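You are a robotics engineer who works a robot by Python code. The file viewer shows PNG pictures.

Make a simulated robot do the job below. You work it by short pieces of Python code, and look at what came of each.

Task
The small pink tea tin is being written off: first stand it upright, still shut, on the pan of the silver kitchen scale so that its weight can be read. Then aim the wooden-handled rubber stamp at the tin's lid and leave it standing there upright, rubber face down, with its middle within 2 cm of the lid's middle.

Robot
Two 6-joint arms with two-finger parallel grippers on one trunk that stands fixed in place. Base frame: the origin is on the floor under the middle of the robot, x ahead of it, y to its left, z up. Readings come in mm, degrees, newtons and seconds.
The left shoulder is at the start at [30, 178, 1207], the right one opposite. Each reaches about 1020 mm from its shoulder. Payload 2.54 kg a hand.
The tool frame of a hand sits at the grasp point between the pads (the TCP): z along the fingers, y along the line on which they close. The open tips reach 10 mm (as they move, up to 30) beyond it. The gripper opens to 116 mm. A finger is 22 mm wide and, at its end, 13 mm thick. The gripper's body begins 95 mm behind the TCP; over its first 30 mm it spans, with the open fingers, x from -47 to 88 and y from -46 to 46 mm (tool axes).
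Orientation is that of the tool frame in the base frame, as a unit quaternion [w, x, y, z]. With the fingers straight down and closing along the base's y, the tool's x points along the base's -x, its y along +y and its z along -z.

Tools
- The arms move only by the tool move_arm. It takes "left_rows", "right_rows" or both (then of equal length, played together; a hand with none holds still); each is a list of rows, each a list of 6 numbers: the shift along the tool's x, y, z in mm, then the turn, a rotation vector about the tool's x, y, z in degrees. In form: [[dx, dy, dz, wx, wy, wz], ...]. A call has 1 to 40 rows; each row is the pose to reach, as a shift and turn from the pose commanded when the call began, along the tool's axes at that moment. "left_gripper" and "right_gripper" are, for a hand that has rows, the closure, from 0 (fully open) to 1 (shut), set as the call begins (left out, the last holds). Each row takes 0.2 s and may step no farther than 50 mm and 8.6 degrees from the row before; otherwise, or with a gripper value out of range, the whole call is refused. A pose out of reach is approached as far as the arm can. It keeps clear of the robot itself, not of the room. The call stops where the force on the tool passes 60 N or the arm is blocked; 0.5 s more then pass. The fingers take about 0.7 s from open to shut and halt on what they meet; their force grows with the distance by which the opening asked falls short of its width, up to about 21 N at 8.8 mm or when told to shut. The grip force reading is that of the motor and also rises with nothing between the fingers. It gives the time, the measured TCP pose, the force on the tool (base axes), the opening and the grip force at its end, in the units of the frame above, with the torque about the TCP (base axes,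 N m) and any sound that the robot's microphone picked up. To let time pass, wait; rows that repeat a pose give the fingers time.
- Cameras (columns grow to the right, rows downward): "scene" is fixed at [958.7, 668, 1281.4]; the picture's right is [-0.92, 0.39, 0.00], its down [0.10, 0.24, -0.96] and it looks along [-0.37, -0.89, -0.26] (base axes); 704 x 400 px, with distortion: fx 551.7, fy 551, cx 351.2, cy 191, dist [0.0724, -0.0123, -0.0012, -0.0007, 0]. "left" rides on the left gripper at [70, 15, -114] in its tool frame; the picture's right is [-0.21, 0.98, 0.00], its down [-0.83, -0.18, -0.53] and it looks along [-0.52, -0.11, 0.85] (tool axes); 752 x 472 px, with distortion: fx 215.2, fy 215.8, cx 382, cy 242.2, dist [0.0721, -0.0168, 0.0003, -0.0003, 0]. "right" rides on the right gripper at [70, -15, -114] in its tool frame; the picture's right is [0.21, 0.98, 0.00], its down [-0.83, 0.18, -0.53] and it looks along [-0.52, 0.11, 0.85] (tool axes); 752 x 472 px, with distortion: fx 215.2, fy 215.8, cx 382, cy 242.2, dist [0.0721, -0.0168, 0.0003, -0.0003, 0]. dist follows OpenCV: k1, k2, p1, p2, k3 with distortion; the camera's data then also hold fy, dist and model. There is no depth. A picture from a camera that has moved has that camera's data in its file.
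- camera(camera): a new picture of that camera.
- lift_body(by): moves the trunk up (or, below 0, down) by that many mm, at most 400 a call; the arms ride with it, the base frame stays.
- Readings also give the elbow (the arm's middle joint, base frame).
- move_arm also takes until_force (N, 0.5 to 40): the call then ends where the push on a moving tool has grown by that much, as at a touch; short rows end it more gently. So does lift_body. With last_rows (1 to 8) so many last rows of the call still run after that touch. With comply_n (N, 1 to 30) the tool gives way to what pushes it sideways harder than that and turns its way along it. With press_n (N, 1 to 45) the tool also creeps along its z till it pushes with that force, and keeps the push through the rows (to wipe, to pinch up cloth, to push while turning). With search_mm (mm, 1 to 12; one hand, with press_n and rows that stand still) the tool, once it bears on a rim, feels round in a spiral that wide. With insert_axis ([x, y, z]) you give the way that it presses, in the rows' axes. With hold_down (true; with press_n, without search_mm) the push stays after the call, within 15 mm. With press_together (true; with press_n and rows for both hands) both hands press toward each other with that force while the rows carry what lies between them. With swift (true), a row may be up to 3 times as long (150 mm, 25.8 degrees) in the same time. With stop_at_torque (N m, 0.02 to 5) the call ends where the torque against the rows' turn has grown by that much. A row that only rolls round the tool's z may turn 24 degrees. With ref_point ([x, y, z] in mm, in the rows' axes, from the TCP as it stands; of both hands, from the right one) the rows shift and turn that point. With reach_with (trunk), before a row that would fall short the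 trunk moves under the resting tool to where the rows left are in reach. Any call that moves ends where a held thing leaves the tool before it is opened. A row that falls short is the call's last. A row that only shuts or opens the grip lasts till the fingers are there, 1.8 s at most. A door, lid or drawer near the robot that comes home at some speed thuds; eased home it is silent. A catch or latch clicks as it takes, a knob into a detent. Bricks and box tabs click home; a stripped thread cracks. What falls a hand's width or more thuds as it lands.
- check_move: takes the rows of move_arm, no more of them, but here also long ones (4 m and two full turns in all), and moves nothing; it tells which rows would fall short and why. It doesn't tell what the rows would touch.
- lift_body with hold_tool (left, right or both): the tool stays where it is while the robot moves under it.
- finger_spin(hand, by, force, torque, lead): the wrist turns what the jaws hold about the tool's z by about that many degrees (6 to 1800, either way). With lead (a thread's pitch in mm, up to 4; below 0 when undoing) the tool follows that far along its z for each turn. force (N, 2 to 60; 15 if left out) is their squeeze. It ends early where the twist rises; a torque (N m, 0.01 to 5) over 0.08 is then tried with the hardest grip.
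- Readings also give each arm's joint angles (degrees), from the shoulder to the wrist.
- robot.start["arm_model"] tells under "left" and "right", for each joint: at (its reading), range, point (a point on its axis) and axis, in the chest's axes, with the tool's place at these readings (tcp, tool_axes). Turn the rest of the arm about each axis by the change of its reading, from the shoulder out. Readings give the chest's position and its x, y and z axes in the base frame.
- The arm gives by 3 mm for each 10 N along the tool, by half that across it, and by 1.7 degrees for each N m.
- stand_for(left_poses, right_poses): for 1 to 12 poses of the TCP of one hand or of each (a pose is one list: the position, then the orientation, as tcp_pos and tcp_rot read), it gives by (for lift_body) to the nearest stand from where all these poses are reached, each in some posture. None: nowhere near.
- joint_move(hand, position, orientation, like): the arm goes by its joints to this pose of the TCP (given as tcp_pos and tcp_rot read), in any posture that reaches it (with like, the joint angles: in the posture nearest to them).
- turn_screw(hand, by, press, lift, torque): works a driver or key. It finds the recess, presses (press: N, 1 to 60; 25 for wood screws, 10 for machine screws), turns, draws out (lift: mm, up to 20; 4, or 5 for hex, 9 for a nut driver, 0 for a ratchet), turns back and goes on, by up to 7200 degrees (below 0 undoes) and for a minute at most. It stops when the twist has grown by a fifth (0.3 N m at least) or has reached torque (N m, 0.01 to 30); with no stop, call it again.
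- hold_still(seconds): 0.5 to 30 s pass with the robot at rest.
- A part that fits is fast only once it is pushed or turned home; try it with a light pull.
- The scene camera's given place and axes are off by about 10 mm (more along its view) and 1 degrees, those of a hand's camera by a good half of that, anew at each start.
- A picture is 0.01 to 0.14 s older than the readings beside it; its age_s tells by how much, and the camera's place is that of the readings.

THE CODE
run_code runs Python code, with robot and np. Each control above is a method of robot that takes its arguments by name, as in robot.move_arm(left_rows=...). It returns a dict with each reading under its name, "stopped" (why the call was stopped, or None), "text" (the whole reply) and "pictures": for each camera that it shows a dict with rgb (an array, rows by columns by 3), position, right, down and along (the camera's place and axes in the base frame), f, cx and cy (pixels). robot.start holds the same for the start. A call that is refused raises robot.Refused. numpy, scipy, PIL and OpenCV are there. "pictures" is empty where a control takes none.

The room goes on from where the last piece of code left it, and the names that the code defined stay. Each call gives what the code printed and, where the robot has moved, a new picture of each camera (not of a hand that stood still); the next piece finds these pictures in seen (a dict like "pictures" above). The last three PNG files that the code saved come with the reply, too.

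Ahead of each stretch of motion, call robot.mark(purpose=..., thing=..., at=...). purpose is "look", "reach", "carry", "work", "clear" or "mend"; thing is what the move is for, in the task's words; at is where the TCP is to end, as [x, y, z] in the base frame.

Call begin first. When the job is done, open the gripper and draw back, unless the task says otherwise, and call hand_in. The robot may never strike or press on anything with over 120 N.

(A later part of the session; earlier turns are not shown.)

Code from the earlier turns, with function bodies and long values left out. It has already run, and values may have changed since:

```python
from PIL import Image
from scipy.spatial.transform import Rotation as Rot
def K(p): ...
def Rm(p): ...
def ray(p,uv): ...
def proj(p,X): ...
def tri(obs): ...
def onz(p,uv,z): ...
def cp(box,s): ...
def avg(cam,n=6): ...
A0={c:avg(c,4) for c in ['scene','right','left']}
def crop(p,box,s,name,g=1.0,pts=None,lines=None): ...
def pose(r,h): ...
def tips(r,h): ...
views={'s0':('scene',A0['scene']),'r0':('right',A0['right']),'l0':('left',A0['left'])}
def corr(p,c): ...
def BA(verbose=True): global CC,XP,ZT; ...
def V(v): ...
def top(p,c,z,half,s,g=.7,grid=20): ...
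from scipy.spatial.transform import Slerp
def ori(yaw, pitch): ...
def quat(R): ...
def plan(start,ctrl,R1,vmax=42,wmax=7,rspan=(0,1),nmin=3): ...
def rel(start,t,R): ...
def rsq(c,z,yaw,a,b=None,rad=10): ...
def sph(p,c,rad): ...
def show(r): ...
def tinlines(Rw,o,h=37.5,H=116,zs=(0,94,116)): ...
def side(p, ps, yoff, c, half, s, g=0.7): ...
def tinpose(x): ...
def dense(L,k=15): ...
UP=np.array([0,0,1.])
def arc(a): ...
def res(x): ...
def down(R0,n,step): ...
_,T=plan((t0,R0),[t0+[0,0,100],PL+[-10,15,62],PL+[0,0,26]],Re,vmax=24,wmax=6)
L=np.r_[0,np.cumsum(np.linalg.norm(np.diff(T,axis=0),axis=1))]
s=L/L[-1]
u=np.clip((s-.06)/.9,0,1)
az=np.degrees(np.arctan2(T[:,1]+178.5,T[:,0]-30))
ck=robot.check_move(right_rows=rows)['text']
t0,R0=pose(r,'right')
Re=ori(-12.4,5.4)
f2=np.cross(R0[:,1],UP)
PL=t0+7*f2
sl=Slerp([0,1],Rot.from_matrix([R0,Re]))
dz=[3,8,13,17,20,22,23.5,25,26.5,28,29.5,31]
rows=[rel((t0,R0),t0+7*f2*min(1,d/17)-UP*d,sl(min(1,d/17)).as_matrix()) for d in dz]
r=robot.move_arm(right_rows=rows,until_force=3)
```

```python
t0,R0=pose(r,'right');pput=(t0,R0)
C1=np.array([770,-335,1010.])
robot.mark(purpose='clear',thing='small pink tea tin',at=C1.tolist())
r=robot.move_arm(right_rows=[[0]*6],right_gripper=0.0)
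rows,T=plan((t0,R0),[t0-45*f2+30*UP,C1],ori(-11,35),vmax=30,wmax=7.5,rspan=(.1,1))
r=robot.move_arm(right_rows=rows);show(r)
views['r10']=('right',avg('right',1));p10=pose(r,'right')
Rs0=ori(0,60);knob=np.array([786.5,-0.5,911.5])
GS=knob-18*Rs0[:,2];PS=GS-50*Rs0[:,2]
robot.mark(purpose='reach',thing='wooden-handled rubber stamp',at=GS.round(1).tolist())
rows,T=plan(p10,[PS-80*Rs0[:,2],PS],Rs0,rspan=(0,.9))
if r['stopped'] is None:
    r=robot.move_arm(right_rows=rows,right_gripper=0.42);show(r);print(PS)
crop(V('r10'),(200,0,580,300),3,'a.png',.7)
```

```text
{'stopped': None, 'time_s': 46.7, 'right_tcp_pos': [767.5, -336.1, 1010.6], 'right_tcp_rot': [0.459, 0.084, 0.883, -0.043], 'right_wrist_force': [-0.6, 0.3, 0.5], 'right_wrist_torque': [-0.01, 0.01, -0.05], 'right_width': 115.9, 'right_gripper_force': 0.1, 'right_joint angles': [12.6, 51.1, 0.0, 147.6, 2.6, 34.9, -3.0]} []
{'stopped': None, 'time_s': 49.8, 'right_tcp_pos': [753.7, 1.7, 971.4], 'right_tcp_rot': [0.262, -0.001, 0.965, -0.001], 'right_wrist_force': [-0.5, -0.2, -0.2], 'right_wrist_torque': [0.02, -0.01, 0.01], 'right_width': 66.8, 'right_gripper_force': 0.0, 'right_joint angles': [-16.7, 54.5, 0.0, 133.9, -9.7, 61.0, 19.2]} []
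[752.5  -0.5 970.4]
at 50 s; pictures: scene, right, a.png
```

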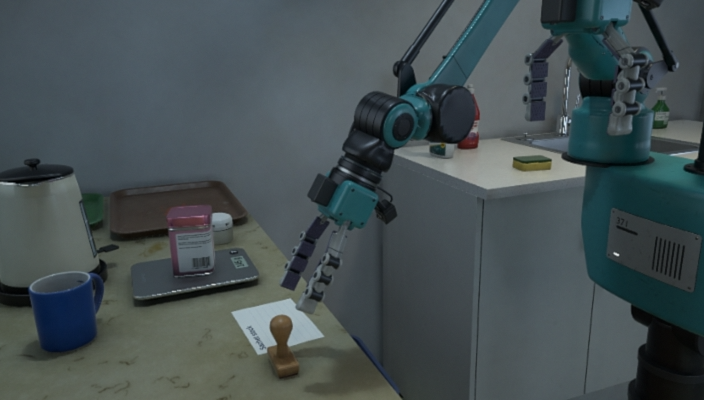

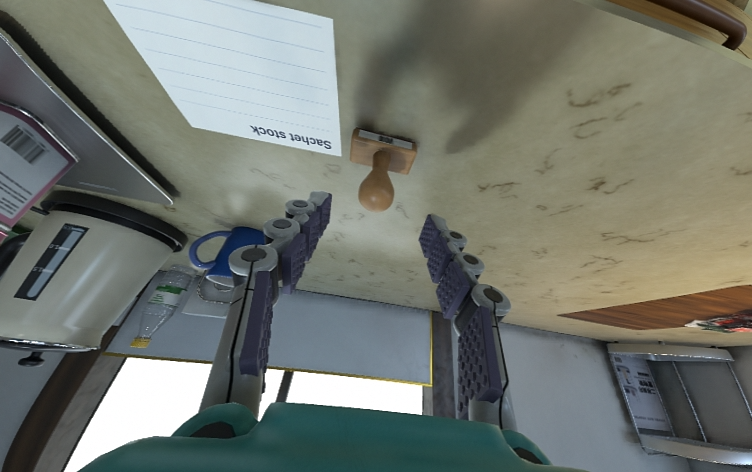

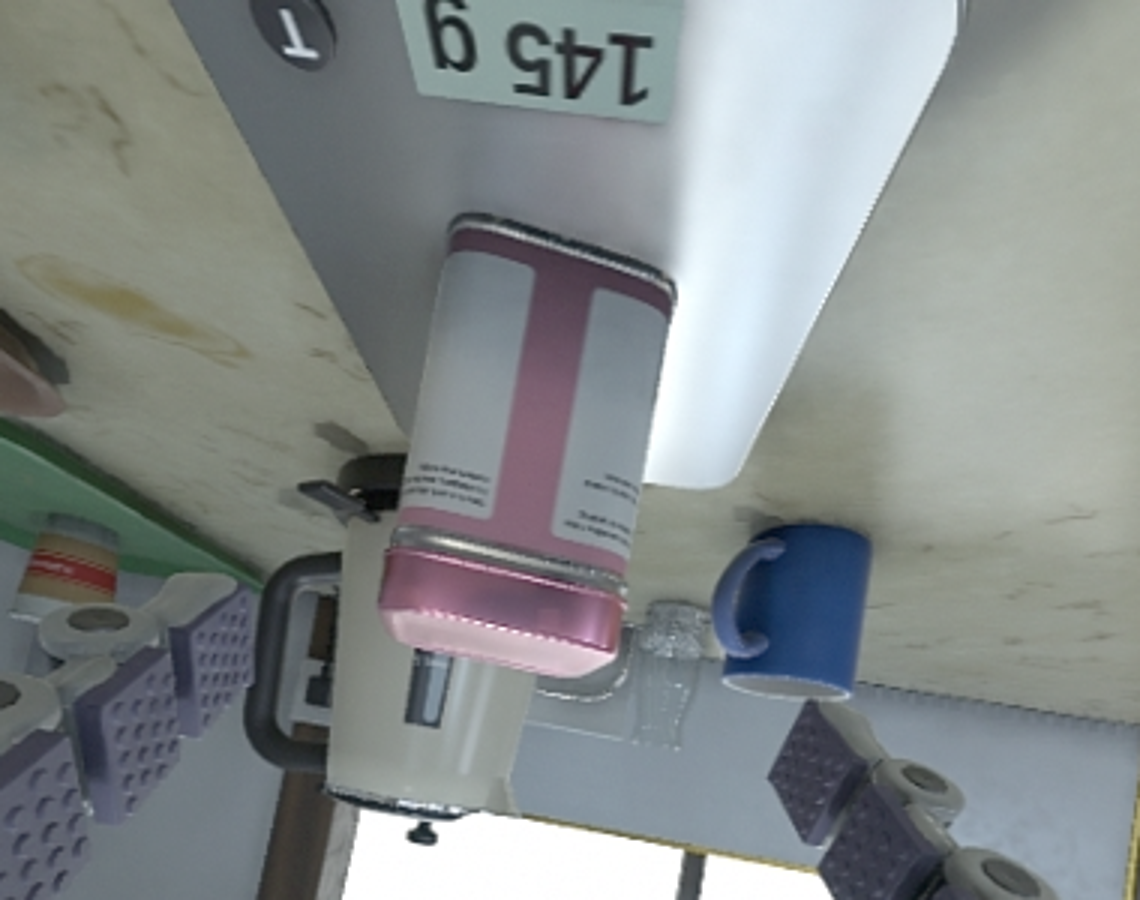

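```python
views['r11']=('right',avg('right',3));views['s11']=('scene',avg('scene',3));p11=pose(r,'right')
tin2=np.array([860,-363,868.]);Rt2=Rot.from_euler('z',-12.4,degrees=True).as_matrix()
crop(V('r10'),(280,40,480,260),5,'a.png',.7,lines=tinlines(Rt2,tin2,h=37,H=115,zs=(0,94,115)))
t0,R0=p11
fing=[[t0+R0@[a,sg*34.5,b] for a,b in[(-11,5),(-11,26),(11,26),(11,5),(-11,5)]] for sg in(-1,1)]
crop(V('r11'),(280,100,480,280),6,'b.png',.7,lines=[sph(V('r11'),knob,15),rsq(knob,869,0,14,30,2),rsq(knob,850,0,14,30,2)]+fing,pts=[XP[k] for k in 'ACD'])
crop(V('s11'),(130,190,350,390),5.5,'c.png',.7,lines=tinlines(Rt2,tin2,h=37,H=115,zs=(0,94,115))+fing+[sph(V('s11'),knob,15)],pts=[XP[k] for k in 'ABCD'])
```

```text
at 50 s; pictures: a.png, b.png, c.png
```

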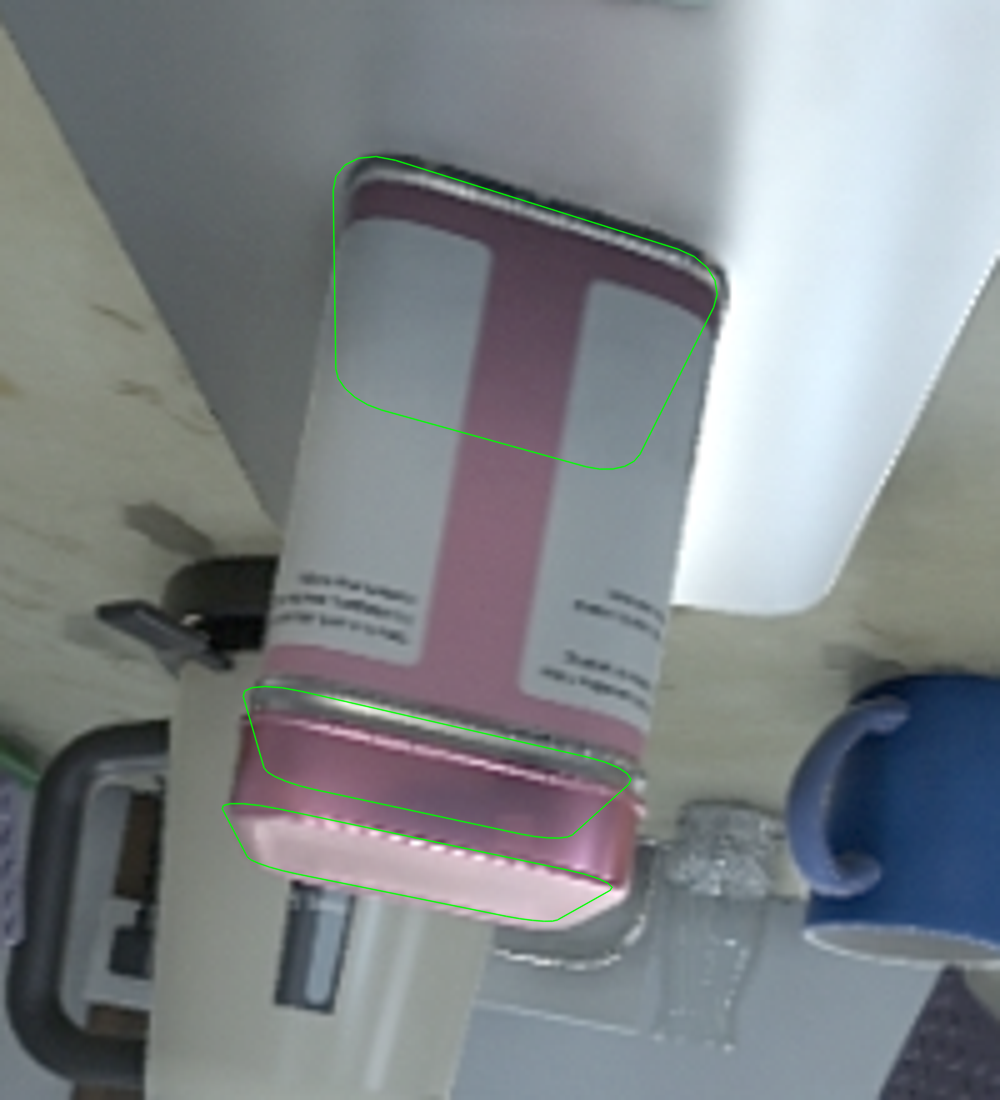

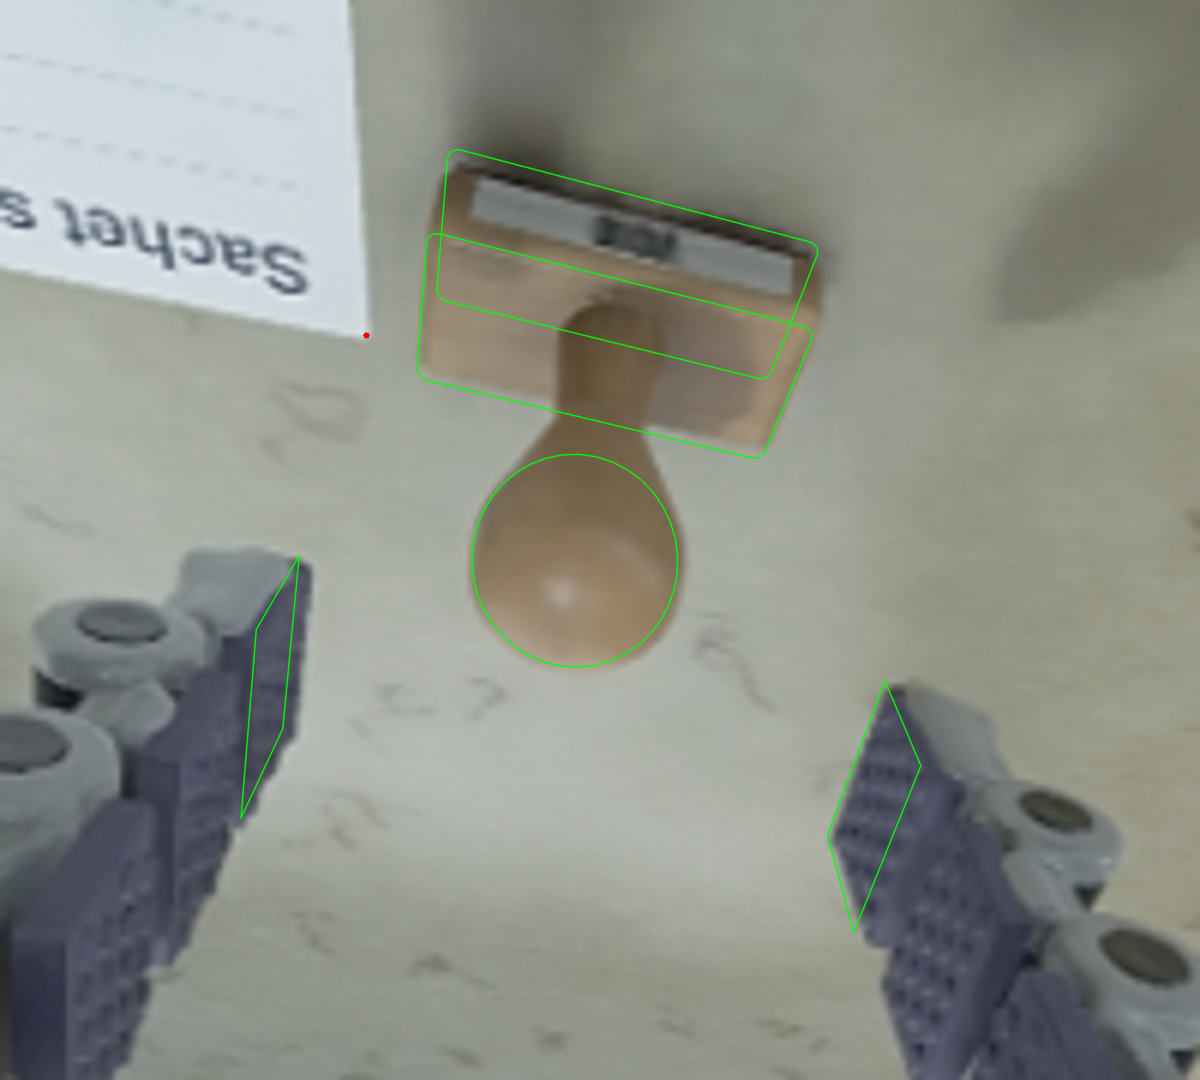

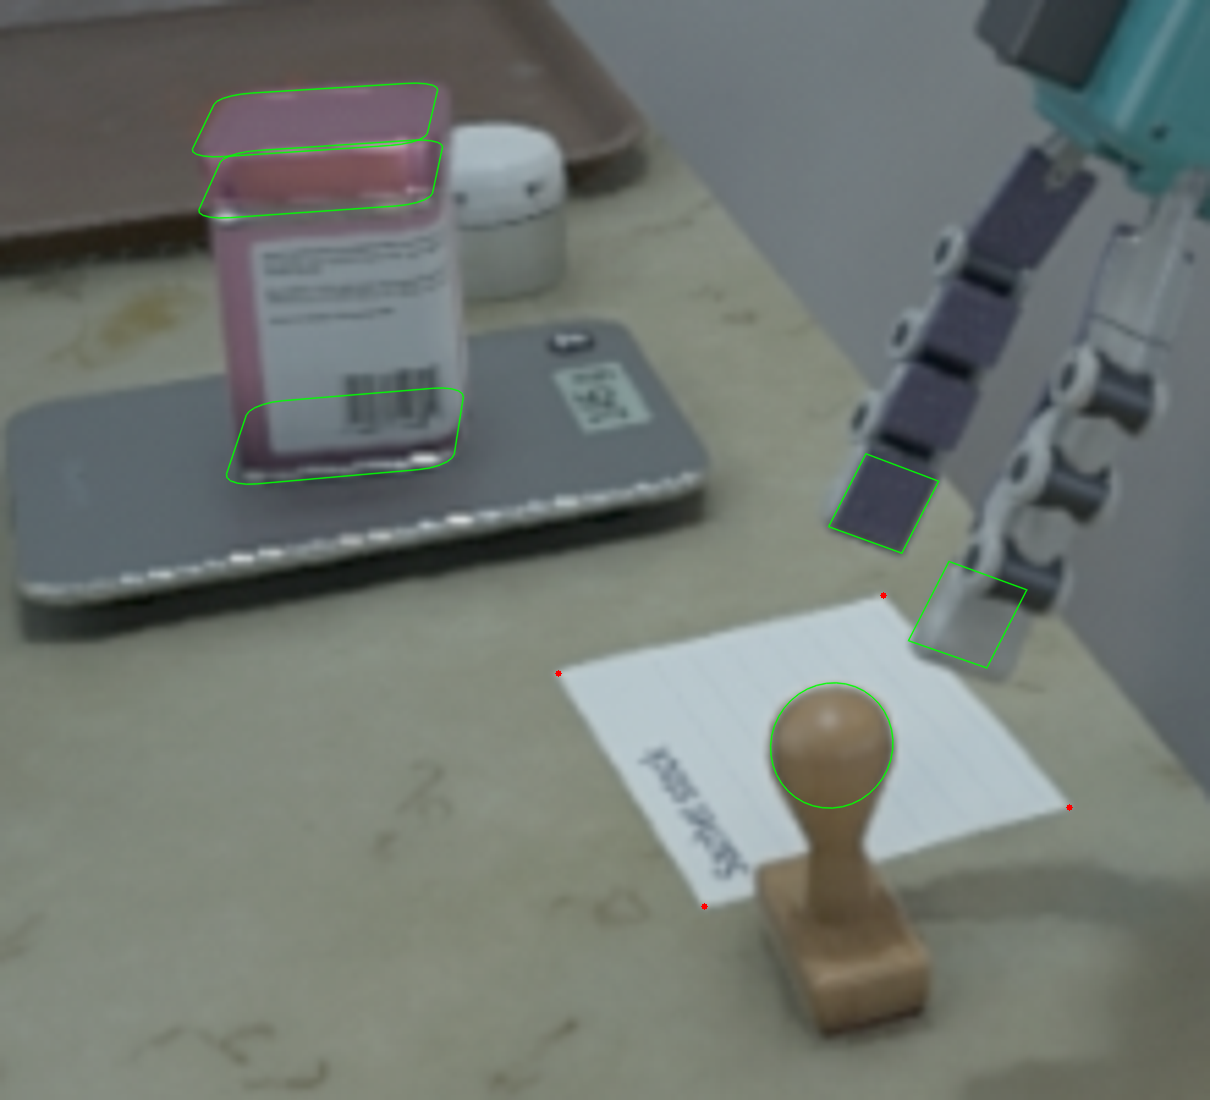

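```python
knob=np.array([786.3,0,911]);GS=knob-18*Rs0[:,2]
robot.mark(purpose='reach',thing='wooden-handled rubber stamp',at=GS.round(1).tolist())
rows,T=plan(pose(r,'right'),[GS+[0,.7,0]],Rs0,vmax=18)
r=robot.move_arm(right_rows=rows);show(r)
t0,R0=pose(r,'right');kt=R0.T@(knob-t0);print('knob in tool',kt)
if abs(kt[0])<4 and abs(kt[1])<3.5 and 14<kt[2]<24:
    r=robot.move_arm(right_rows=[[0]*6],right_gripper=1.0);show(r)
ps=pose(r,'right');views['s12']=('scene',avg('scene',2));views['r12']=('right',avg('right',2))
Image.fromarray(side(V('s12'),ps,0,(0,-20),80,5)).save('a.png')
crop(V('r12'),(280,60,480,300),4,'b.png',.7)
```

```text
{'stopped': None, 'time_s': 51.7, 'right_tcp_pos': [777.8, -0.1, 924.2], 'right_tcp_rot': [0.257, 0.0, 0.966, 0.0], 'right_wrist_force': [0.1, -1.0, 0.7], 'right_wrist_torque': [0.02, 0.01, -0.02], 'right_width': 66.8, 'right_gripper_force': 0.1, 'right_joint angles': [-15.9, 62.8, 0.0, 134.3, -8.9, 61.3, 18.2]} []
knob in tool [-0.8  0.1 15.7]
{'stopped': None, 'time_s': 52.9, 'right_tcp_pos': [779.3, -0.5, 926.5], 'right_tcp_rot': [0.257, 0.0, 0.966, 0.004], 'right_wrist_force': [-1.5, 0.2, 1.8], 'right_wrist_torque': [-0.02, 0.02, 0.0], 'right_width': 31.2, 'right_gripper_force': 20.6, 'right_joint angles': [-15.7, 62.7, 0.0, 134.3, -8.5, 61.2, 18.0]} []
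at 53 s; pictures: scene, right, a.png, b.png
```

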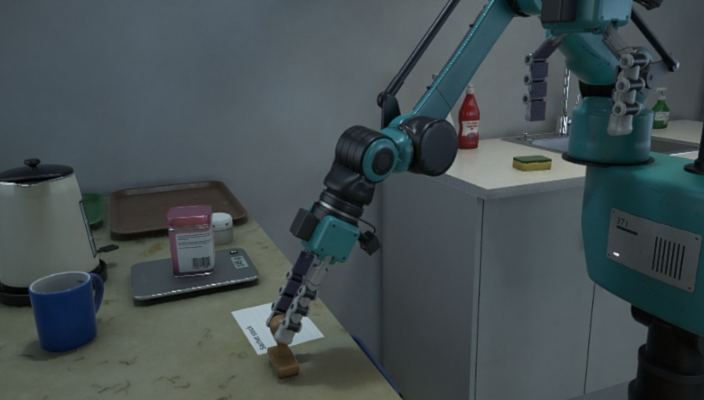

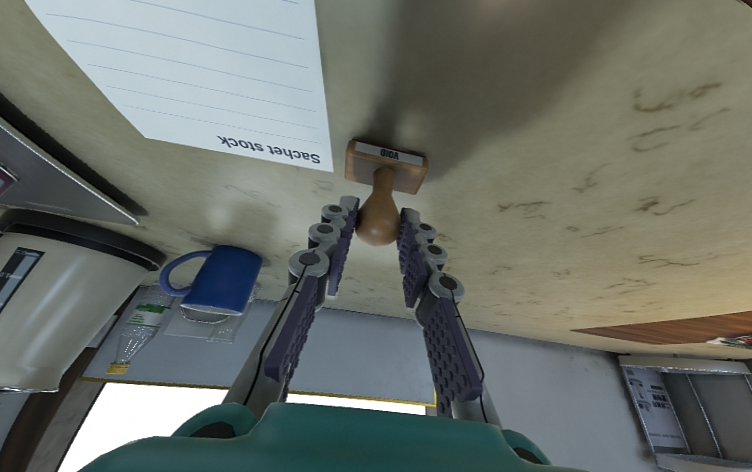

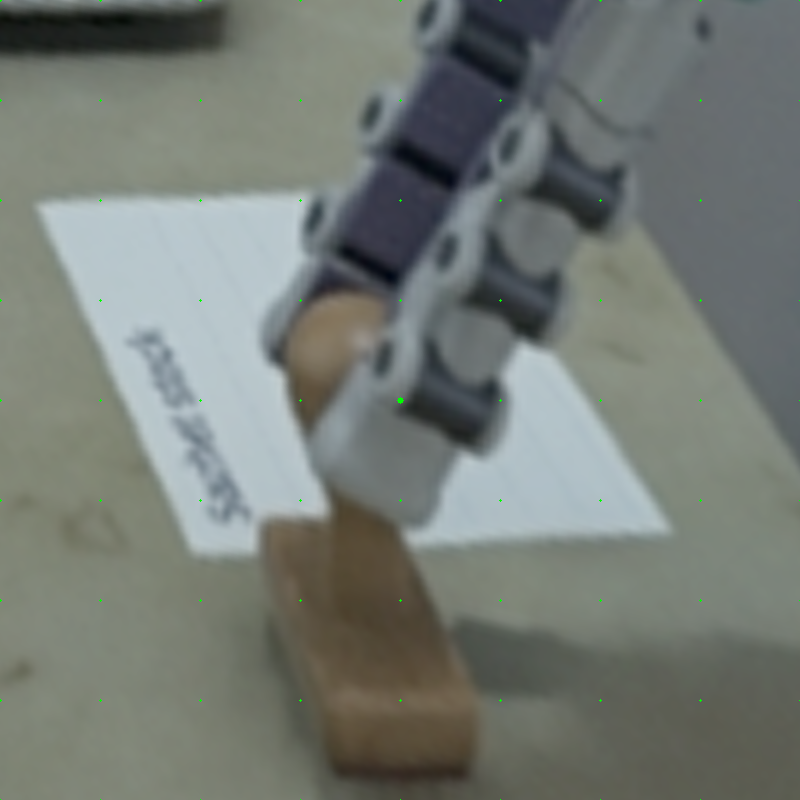

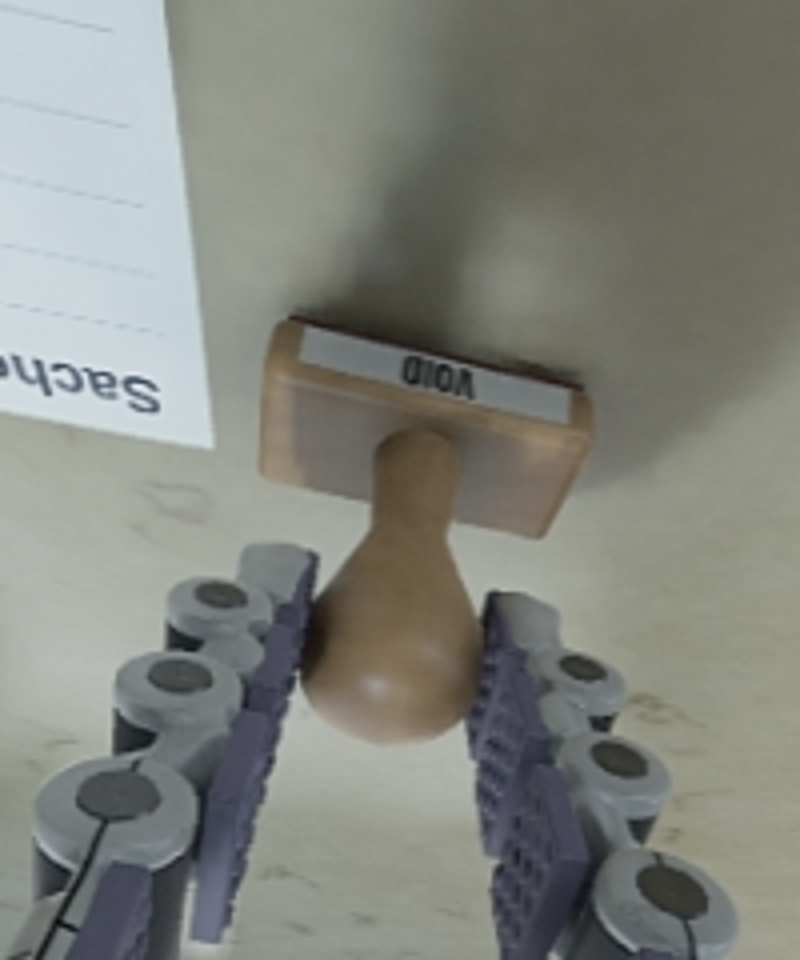

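```python
t0,R0=ps
sb=R0.T@(np.array([786.7,0,850])-t0)
Rs1=Rot.from_euler('z',-12.4,degrees=True).as_matrix()@R0
lid=np.array([857.5,-361,983.5]);PT2=lid-Rs1@sb
robot.mark(purpose='carry',thing='wooden-handled rubber stamp',at=PT2.round(1).tolist())
rows,T=plan(ps,[t0+[0,0,150],PT2+[-5,25,65],PT2+[0,0,15]],Rs1,vmax=40,rspan=(.1,.9))
print(T);ck=robot.check_move(right_rows=rows)['text'];print(ck)
if ck.startswith('every'):
    r=robot.move_arm(right_rows=rows);show(r)
ph=pose(r,'right');views['s13']=('scene',avg('scene',2));views['r13']=('right',avg('right',2))
def stamplines(p):
    t,R=p;M=R@ps[1].T
    return [(rsq((786.7,0),z,0,14,30,2)-ps[0])@M.T+t for z in(850,868)]
print('stamp bottom',ph[0]+ph[1]@sb)
crop(V('s13'),(130,120,280,290),6,'a.png',.7,lines=stamplines(ph)+[rsq(lid,lid[2],-12.4,37.5,rad=12)])
crop(V('r13'),(280,60,480,300),4,'b.png',.7,lines=stamplines(ph)+[rsq(lid,lid[2],-12.4,37.5,rad=12)])
```

```text
[[ 779.3   -0.5  926.5]
 [ 779.3   -0.6  933.6]
 [ 779.5   -1.3  946.7]
 [ 779.9   -3.7  965.5]
 [ 781.1   -9.4  989. ]
 [ 783.3  -20.7 1015.6]
 [ 787.   -39.7 1042.2]
 [ 792.3  -66.7 1065.5]
 [ 798.9  -99.8 1083. ]
 [ 806.1 -136.5 1094.8]
 [ 813.6 -174.4 1101.7]
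 [ 820.9 -211.7 1106.1]
 [ 827.9 -247.  1108.4]
 [ 834.2 -279.3 1108.2]
 [ 839.8 -307.6 1105.1]
 [ 844.4 -330.6 1098.9]
 [ 847.6 -347.  1090.1]
 [ 849.4 -356.2 1081. ]
 [ 850.2 -359.9 1075. ]]
every row is in reach
{'stopped': None, 'time_s': 57.6, 'right_tcp_pos': [846.3, -360.5, 1073.5], 'right_tcp_rot': [0.259, 0.105, 0.96, -0.025], 'right_wrist_force': [-0.7, 0.0, -0.2], 'right_wrist_torque': [-0.01, -0.03, 0.02], 'right_width': 31.2, 'right_gripper_force': 20.8, 'right_joint angles': [12.8, 58.0, 0.0, 108.6, 0.6, 59.7, -0.5]} []
stamp bottom [ 854.1 -361.8  997. ]
at 58 s; pictures: scene, right, a.png, b.png
```

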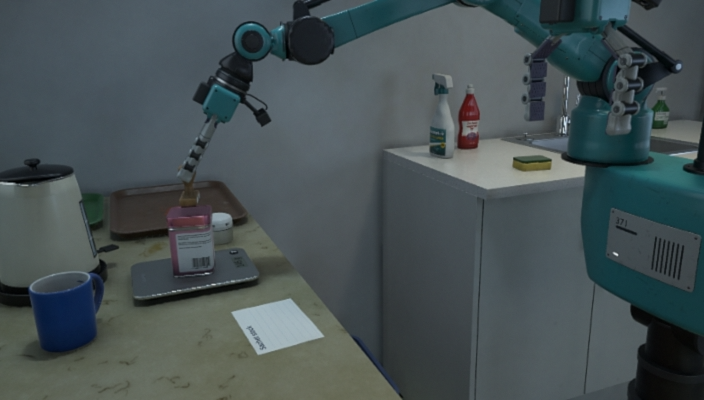

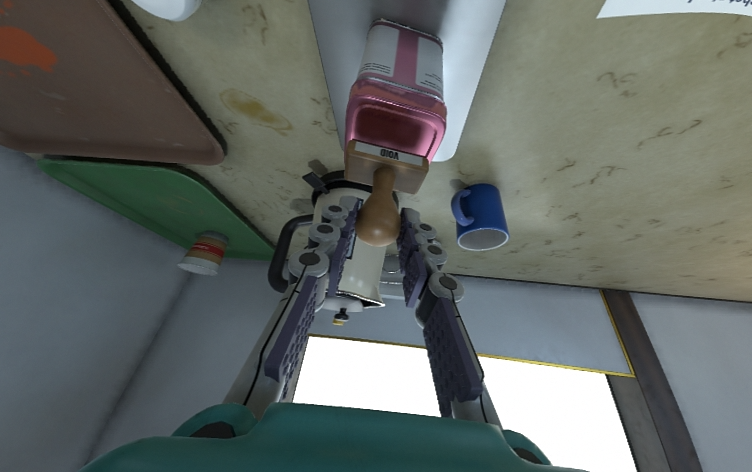

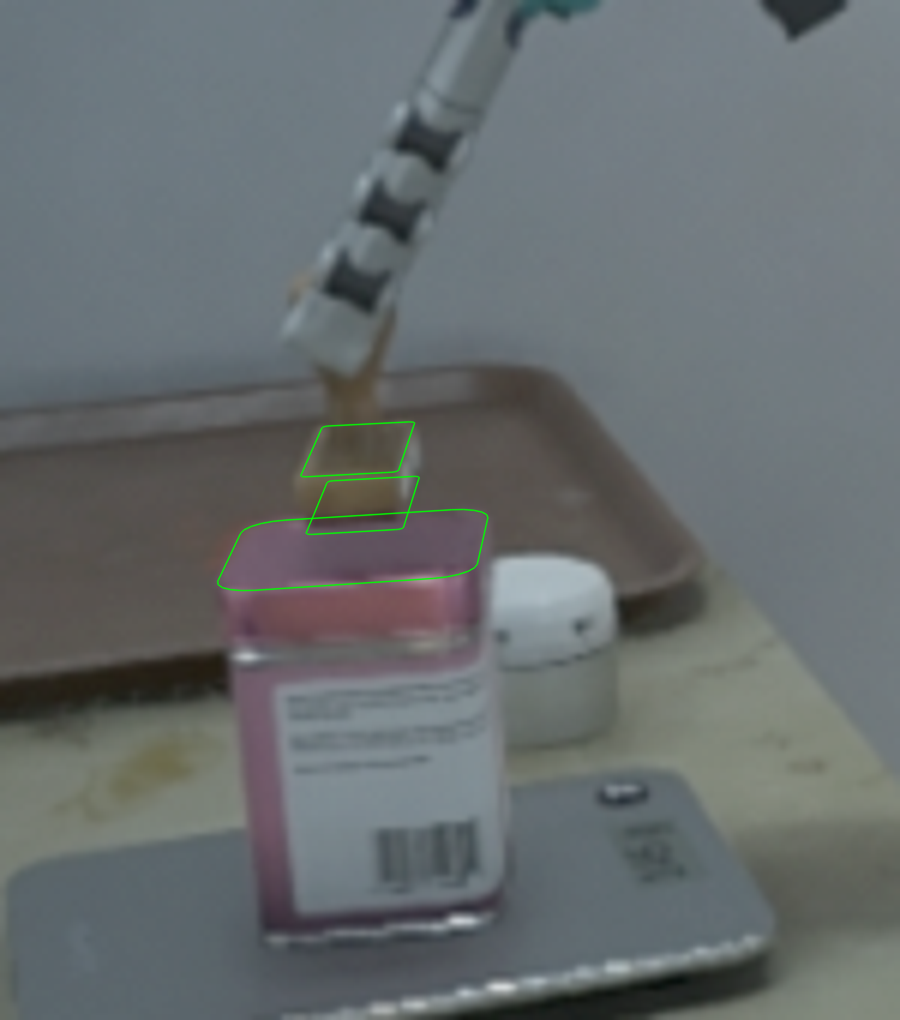

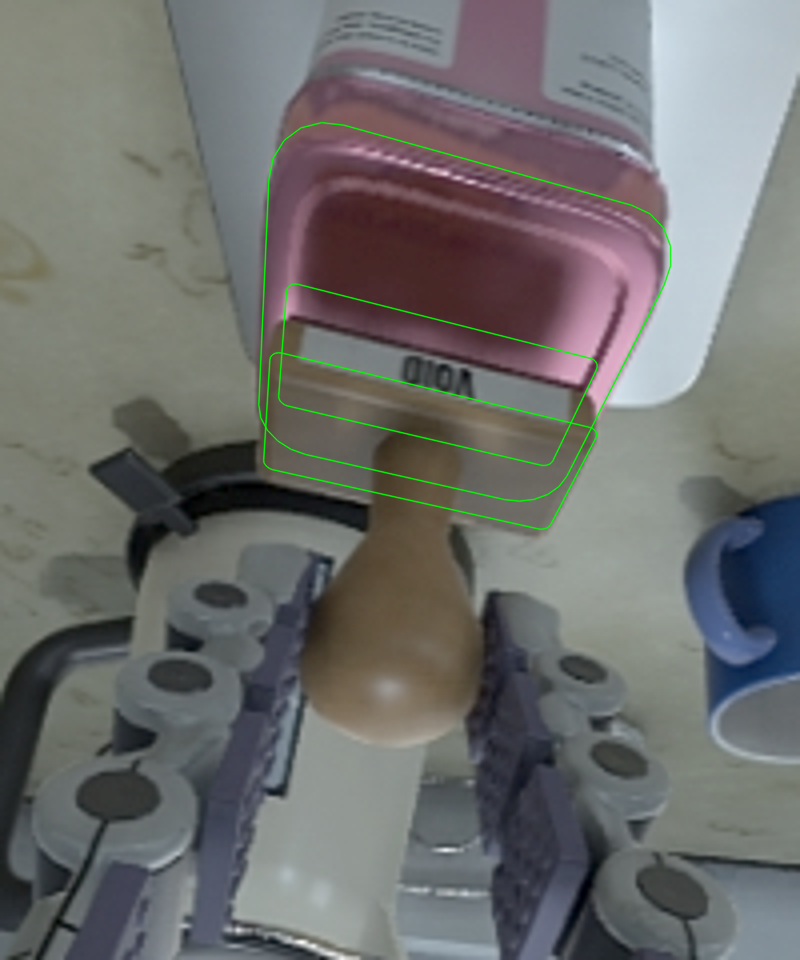

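```python
t0,R0=ph
dz=[3,7,10,12,13.5,15,16.5,18,19.5,21,22.5,24,25.5,27]
rows=[rel(ph,t0+np.array([1.5,.3,0])*min(1,d/10)-UP*d,R0) for d in dz]
r=robot.move_arm(right_rows=rows,until_force=2.5);show(r)
views['s14']=('scene',avg('scene',3));views['r14']=('right',avg('right',2))
crop(V('s14'),(130,120,280,290),6,'a.png',.7)
crop(V('r14'),(280,60,480,300),4,'b.png',.7)
```

```text
{'stopped': "stopped in row 8 (right hand): the force on the tool changed by as much as was asked; the commanded pose now lies on the row's line, as far along as the tool got", 'time_s': 59.8, 'right_tcp_pos': [848.6, -359.7, 1059.6], 'right_tcp_rot': [0.257, 0.105, 0.96, -0.025], 'right_wrist_force': [-0.4, 0.8, -0.2], 'right_wrist_torque': [-0.02, 0.02, -0.06], 'right_width': 31.2, 'right_gripper_force': 20.8, 'right_joint angles': [12.7, 59.4, 0.0, 110.0, 0.5, 59.8, -0.3]} []
at 60 s; pictures: scene, right, a.png, b.png
```

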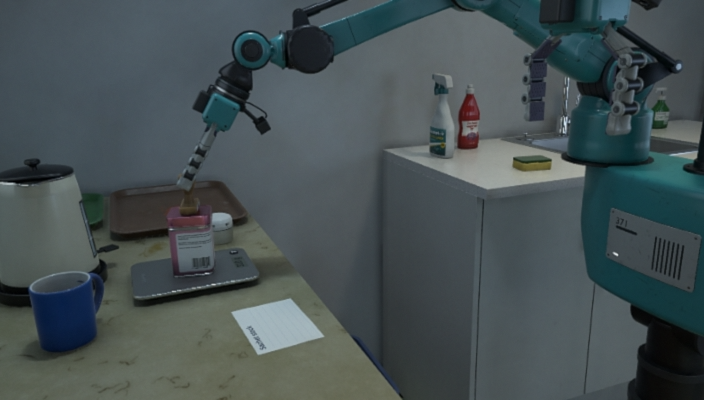

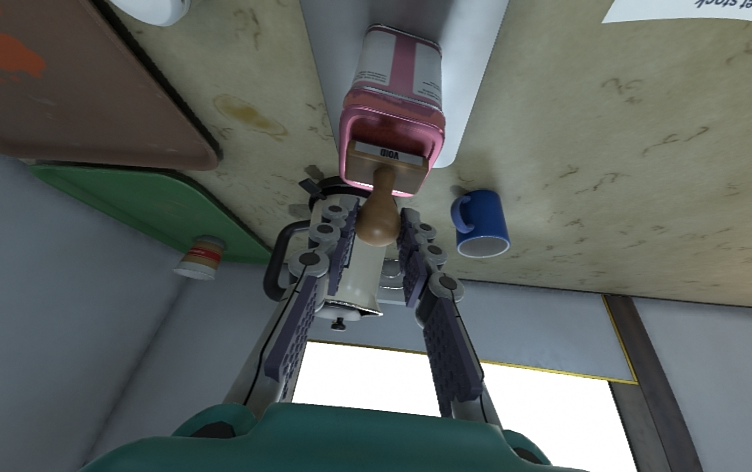

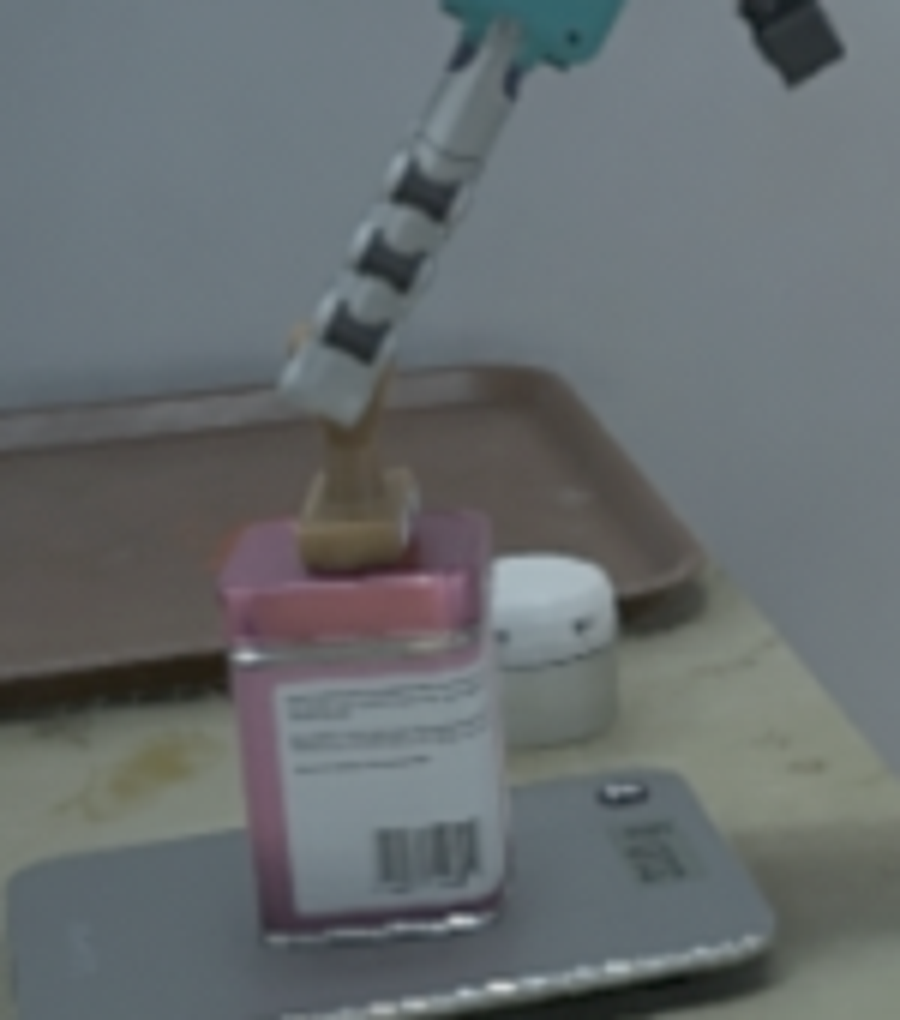

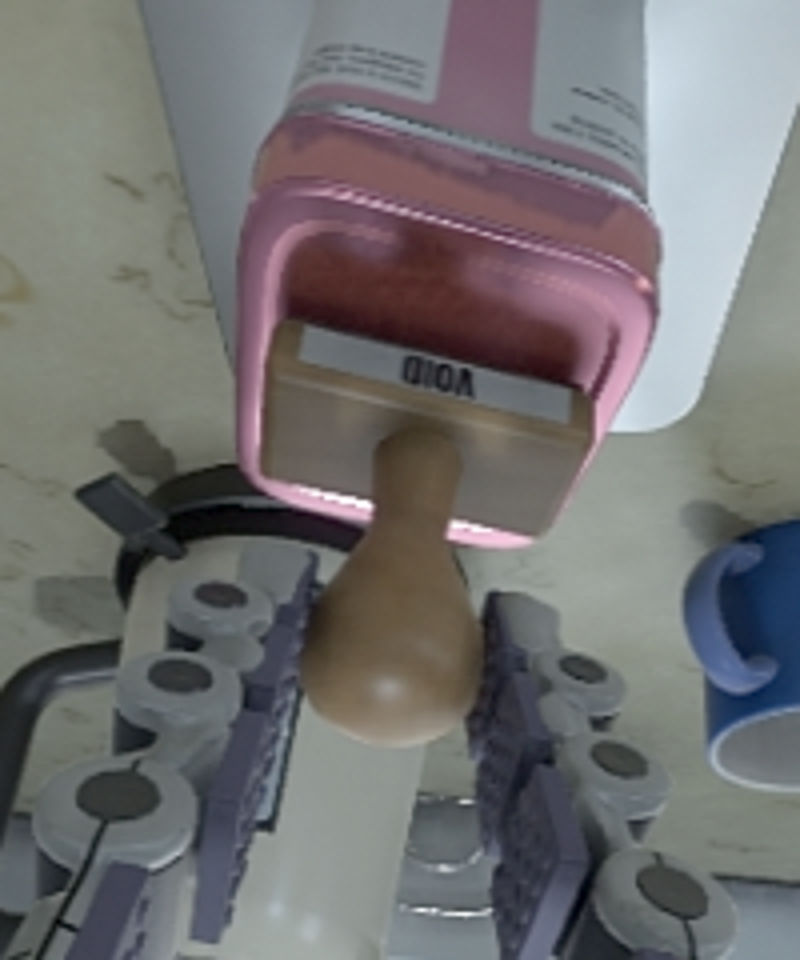

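```python
t0,R0=pose(r,'right')
END=t0-150*R0[:,2]+[-45,10,-20]
robot.mark(purpose='clear',thing='wooden-handled rubber stamp',at=END.round(1).tolist())
r=robot.move_arm(right_rows=[[0]*6],right_gripper=0.45)
rows,T=plan((t0,R0),[t0-90*R0[:,2],END],R0,vmax=32)
r=robot.move_arm(right_rows=rows,right_gripper=0.0);show(r)
views['s15']=('scene',avg('scene',4));views['r15']=('right',avg('right',3));views['l15']=('left',avg('left',2))
crop(V('s15'),(130,140,280,310),6,'a.png',.7,lines=[sph(V('s15'),lid+[0,0,61],15),rsq(lid,lid[2],-12.4,37.5,rad=12)])
crop(V('r15'),(300,60,480,260),5,'b.png',.7,lines=[sph(V('r15'),lid+[0,0,61],15),rsq(lid,lid[2],-12.4,37.5,rad=12)])
d=np.abs(views['s15'][1]['rgb'].astype(int)-A0['scene']['rgb']).clip(0,63)*4
Image.fromarray(np.vstack([views['s15'][1]['rgb'],d.astype(np.uint8)])).save('c.png')
```

```text
{'stopped': None, 'time_s': 62.7, 'right_tcp_pos': [730.6, -332.1, 1170.5], 'right_tcp_rot': [0.257, 0.106, 0.96, -0.024], 'right_wrist_force': [-0.3, -0.1, -0.3], 'right_wrist_torque': [-0.02, -0.02, -0.01], 'right_width': 115.4, 'right_gripper_force': 0.0, 'right_joint angles': [12.6, 32.1, 0.0, 111.7, 0.5, 59.9, -0.2]} []
at 63 s; pictures: scene, right, a.png, b.png, c.png
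```

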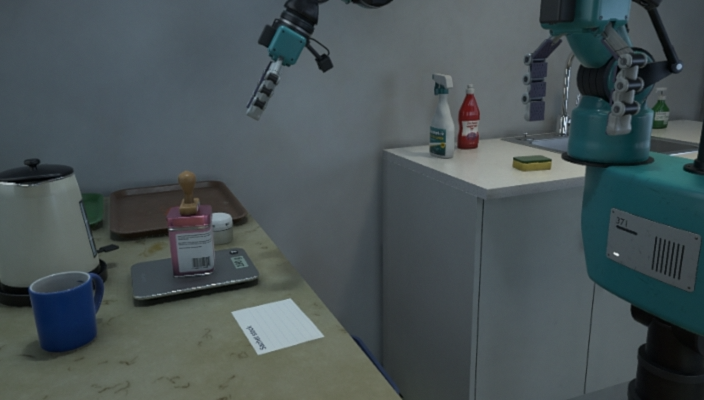

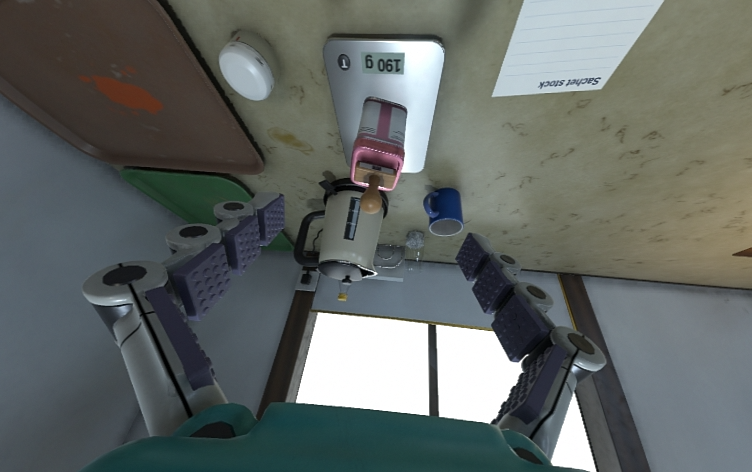

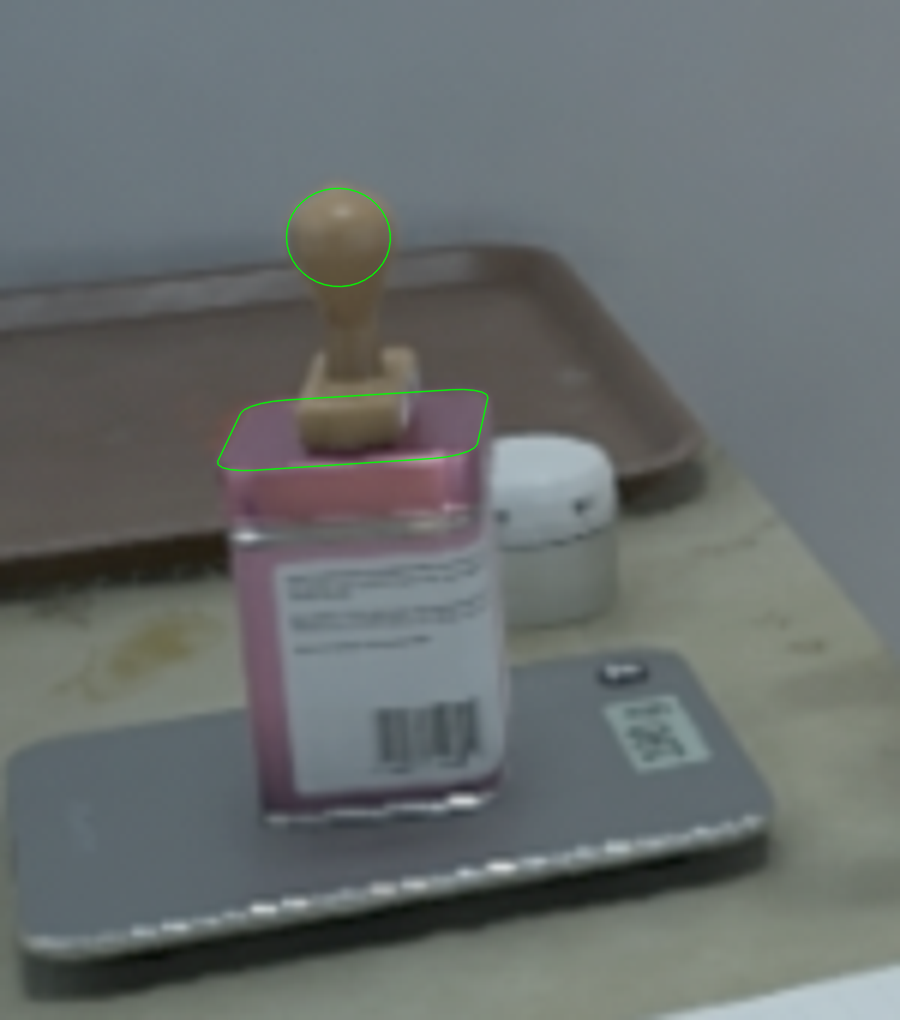

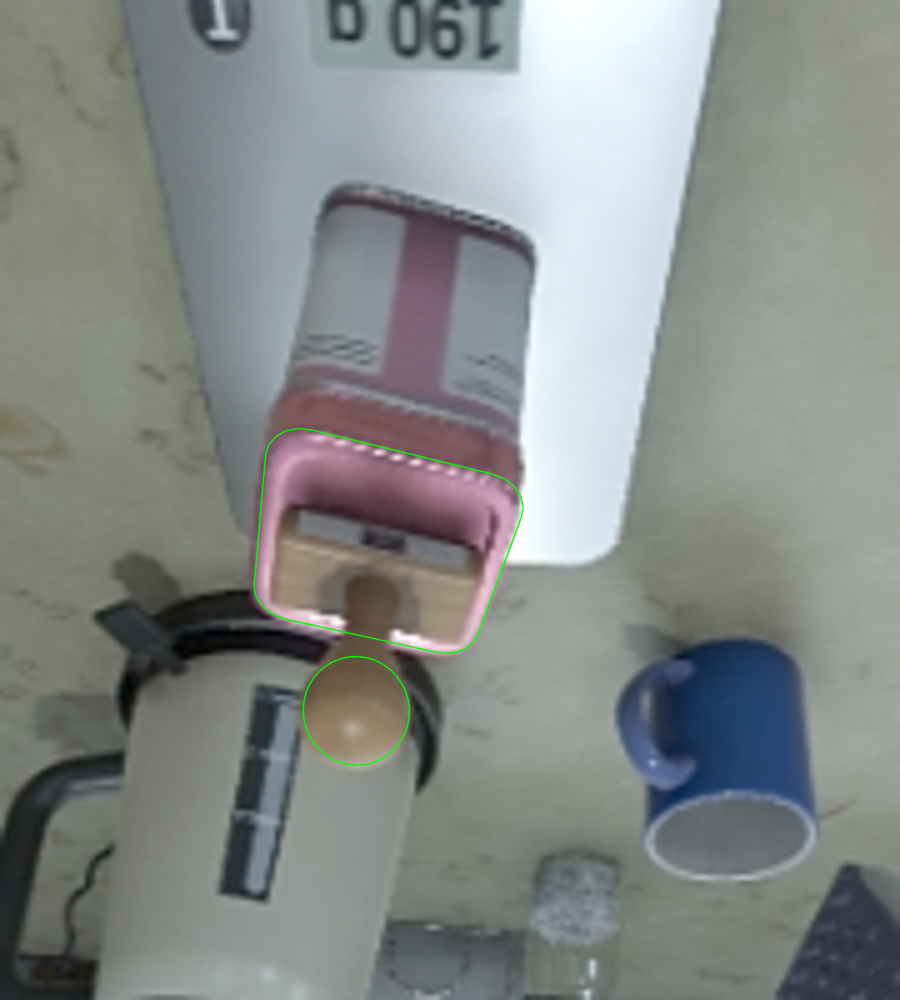

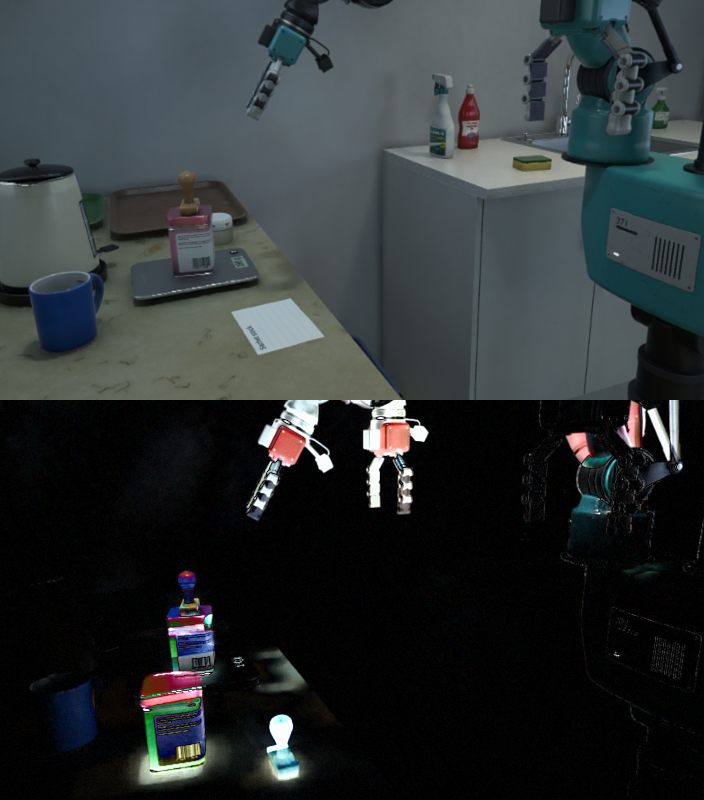

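Request:
hand_in()

```text
Handed in.
```

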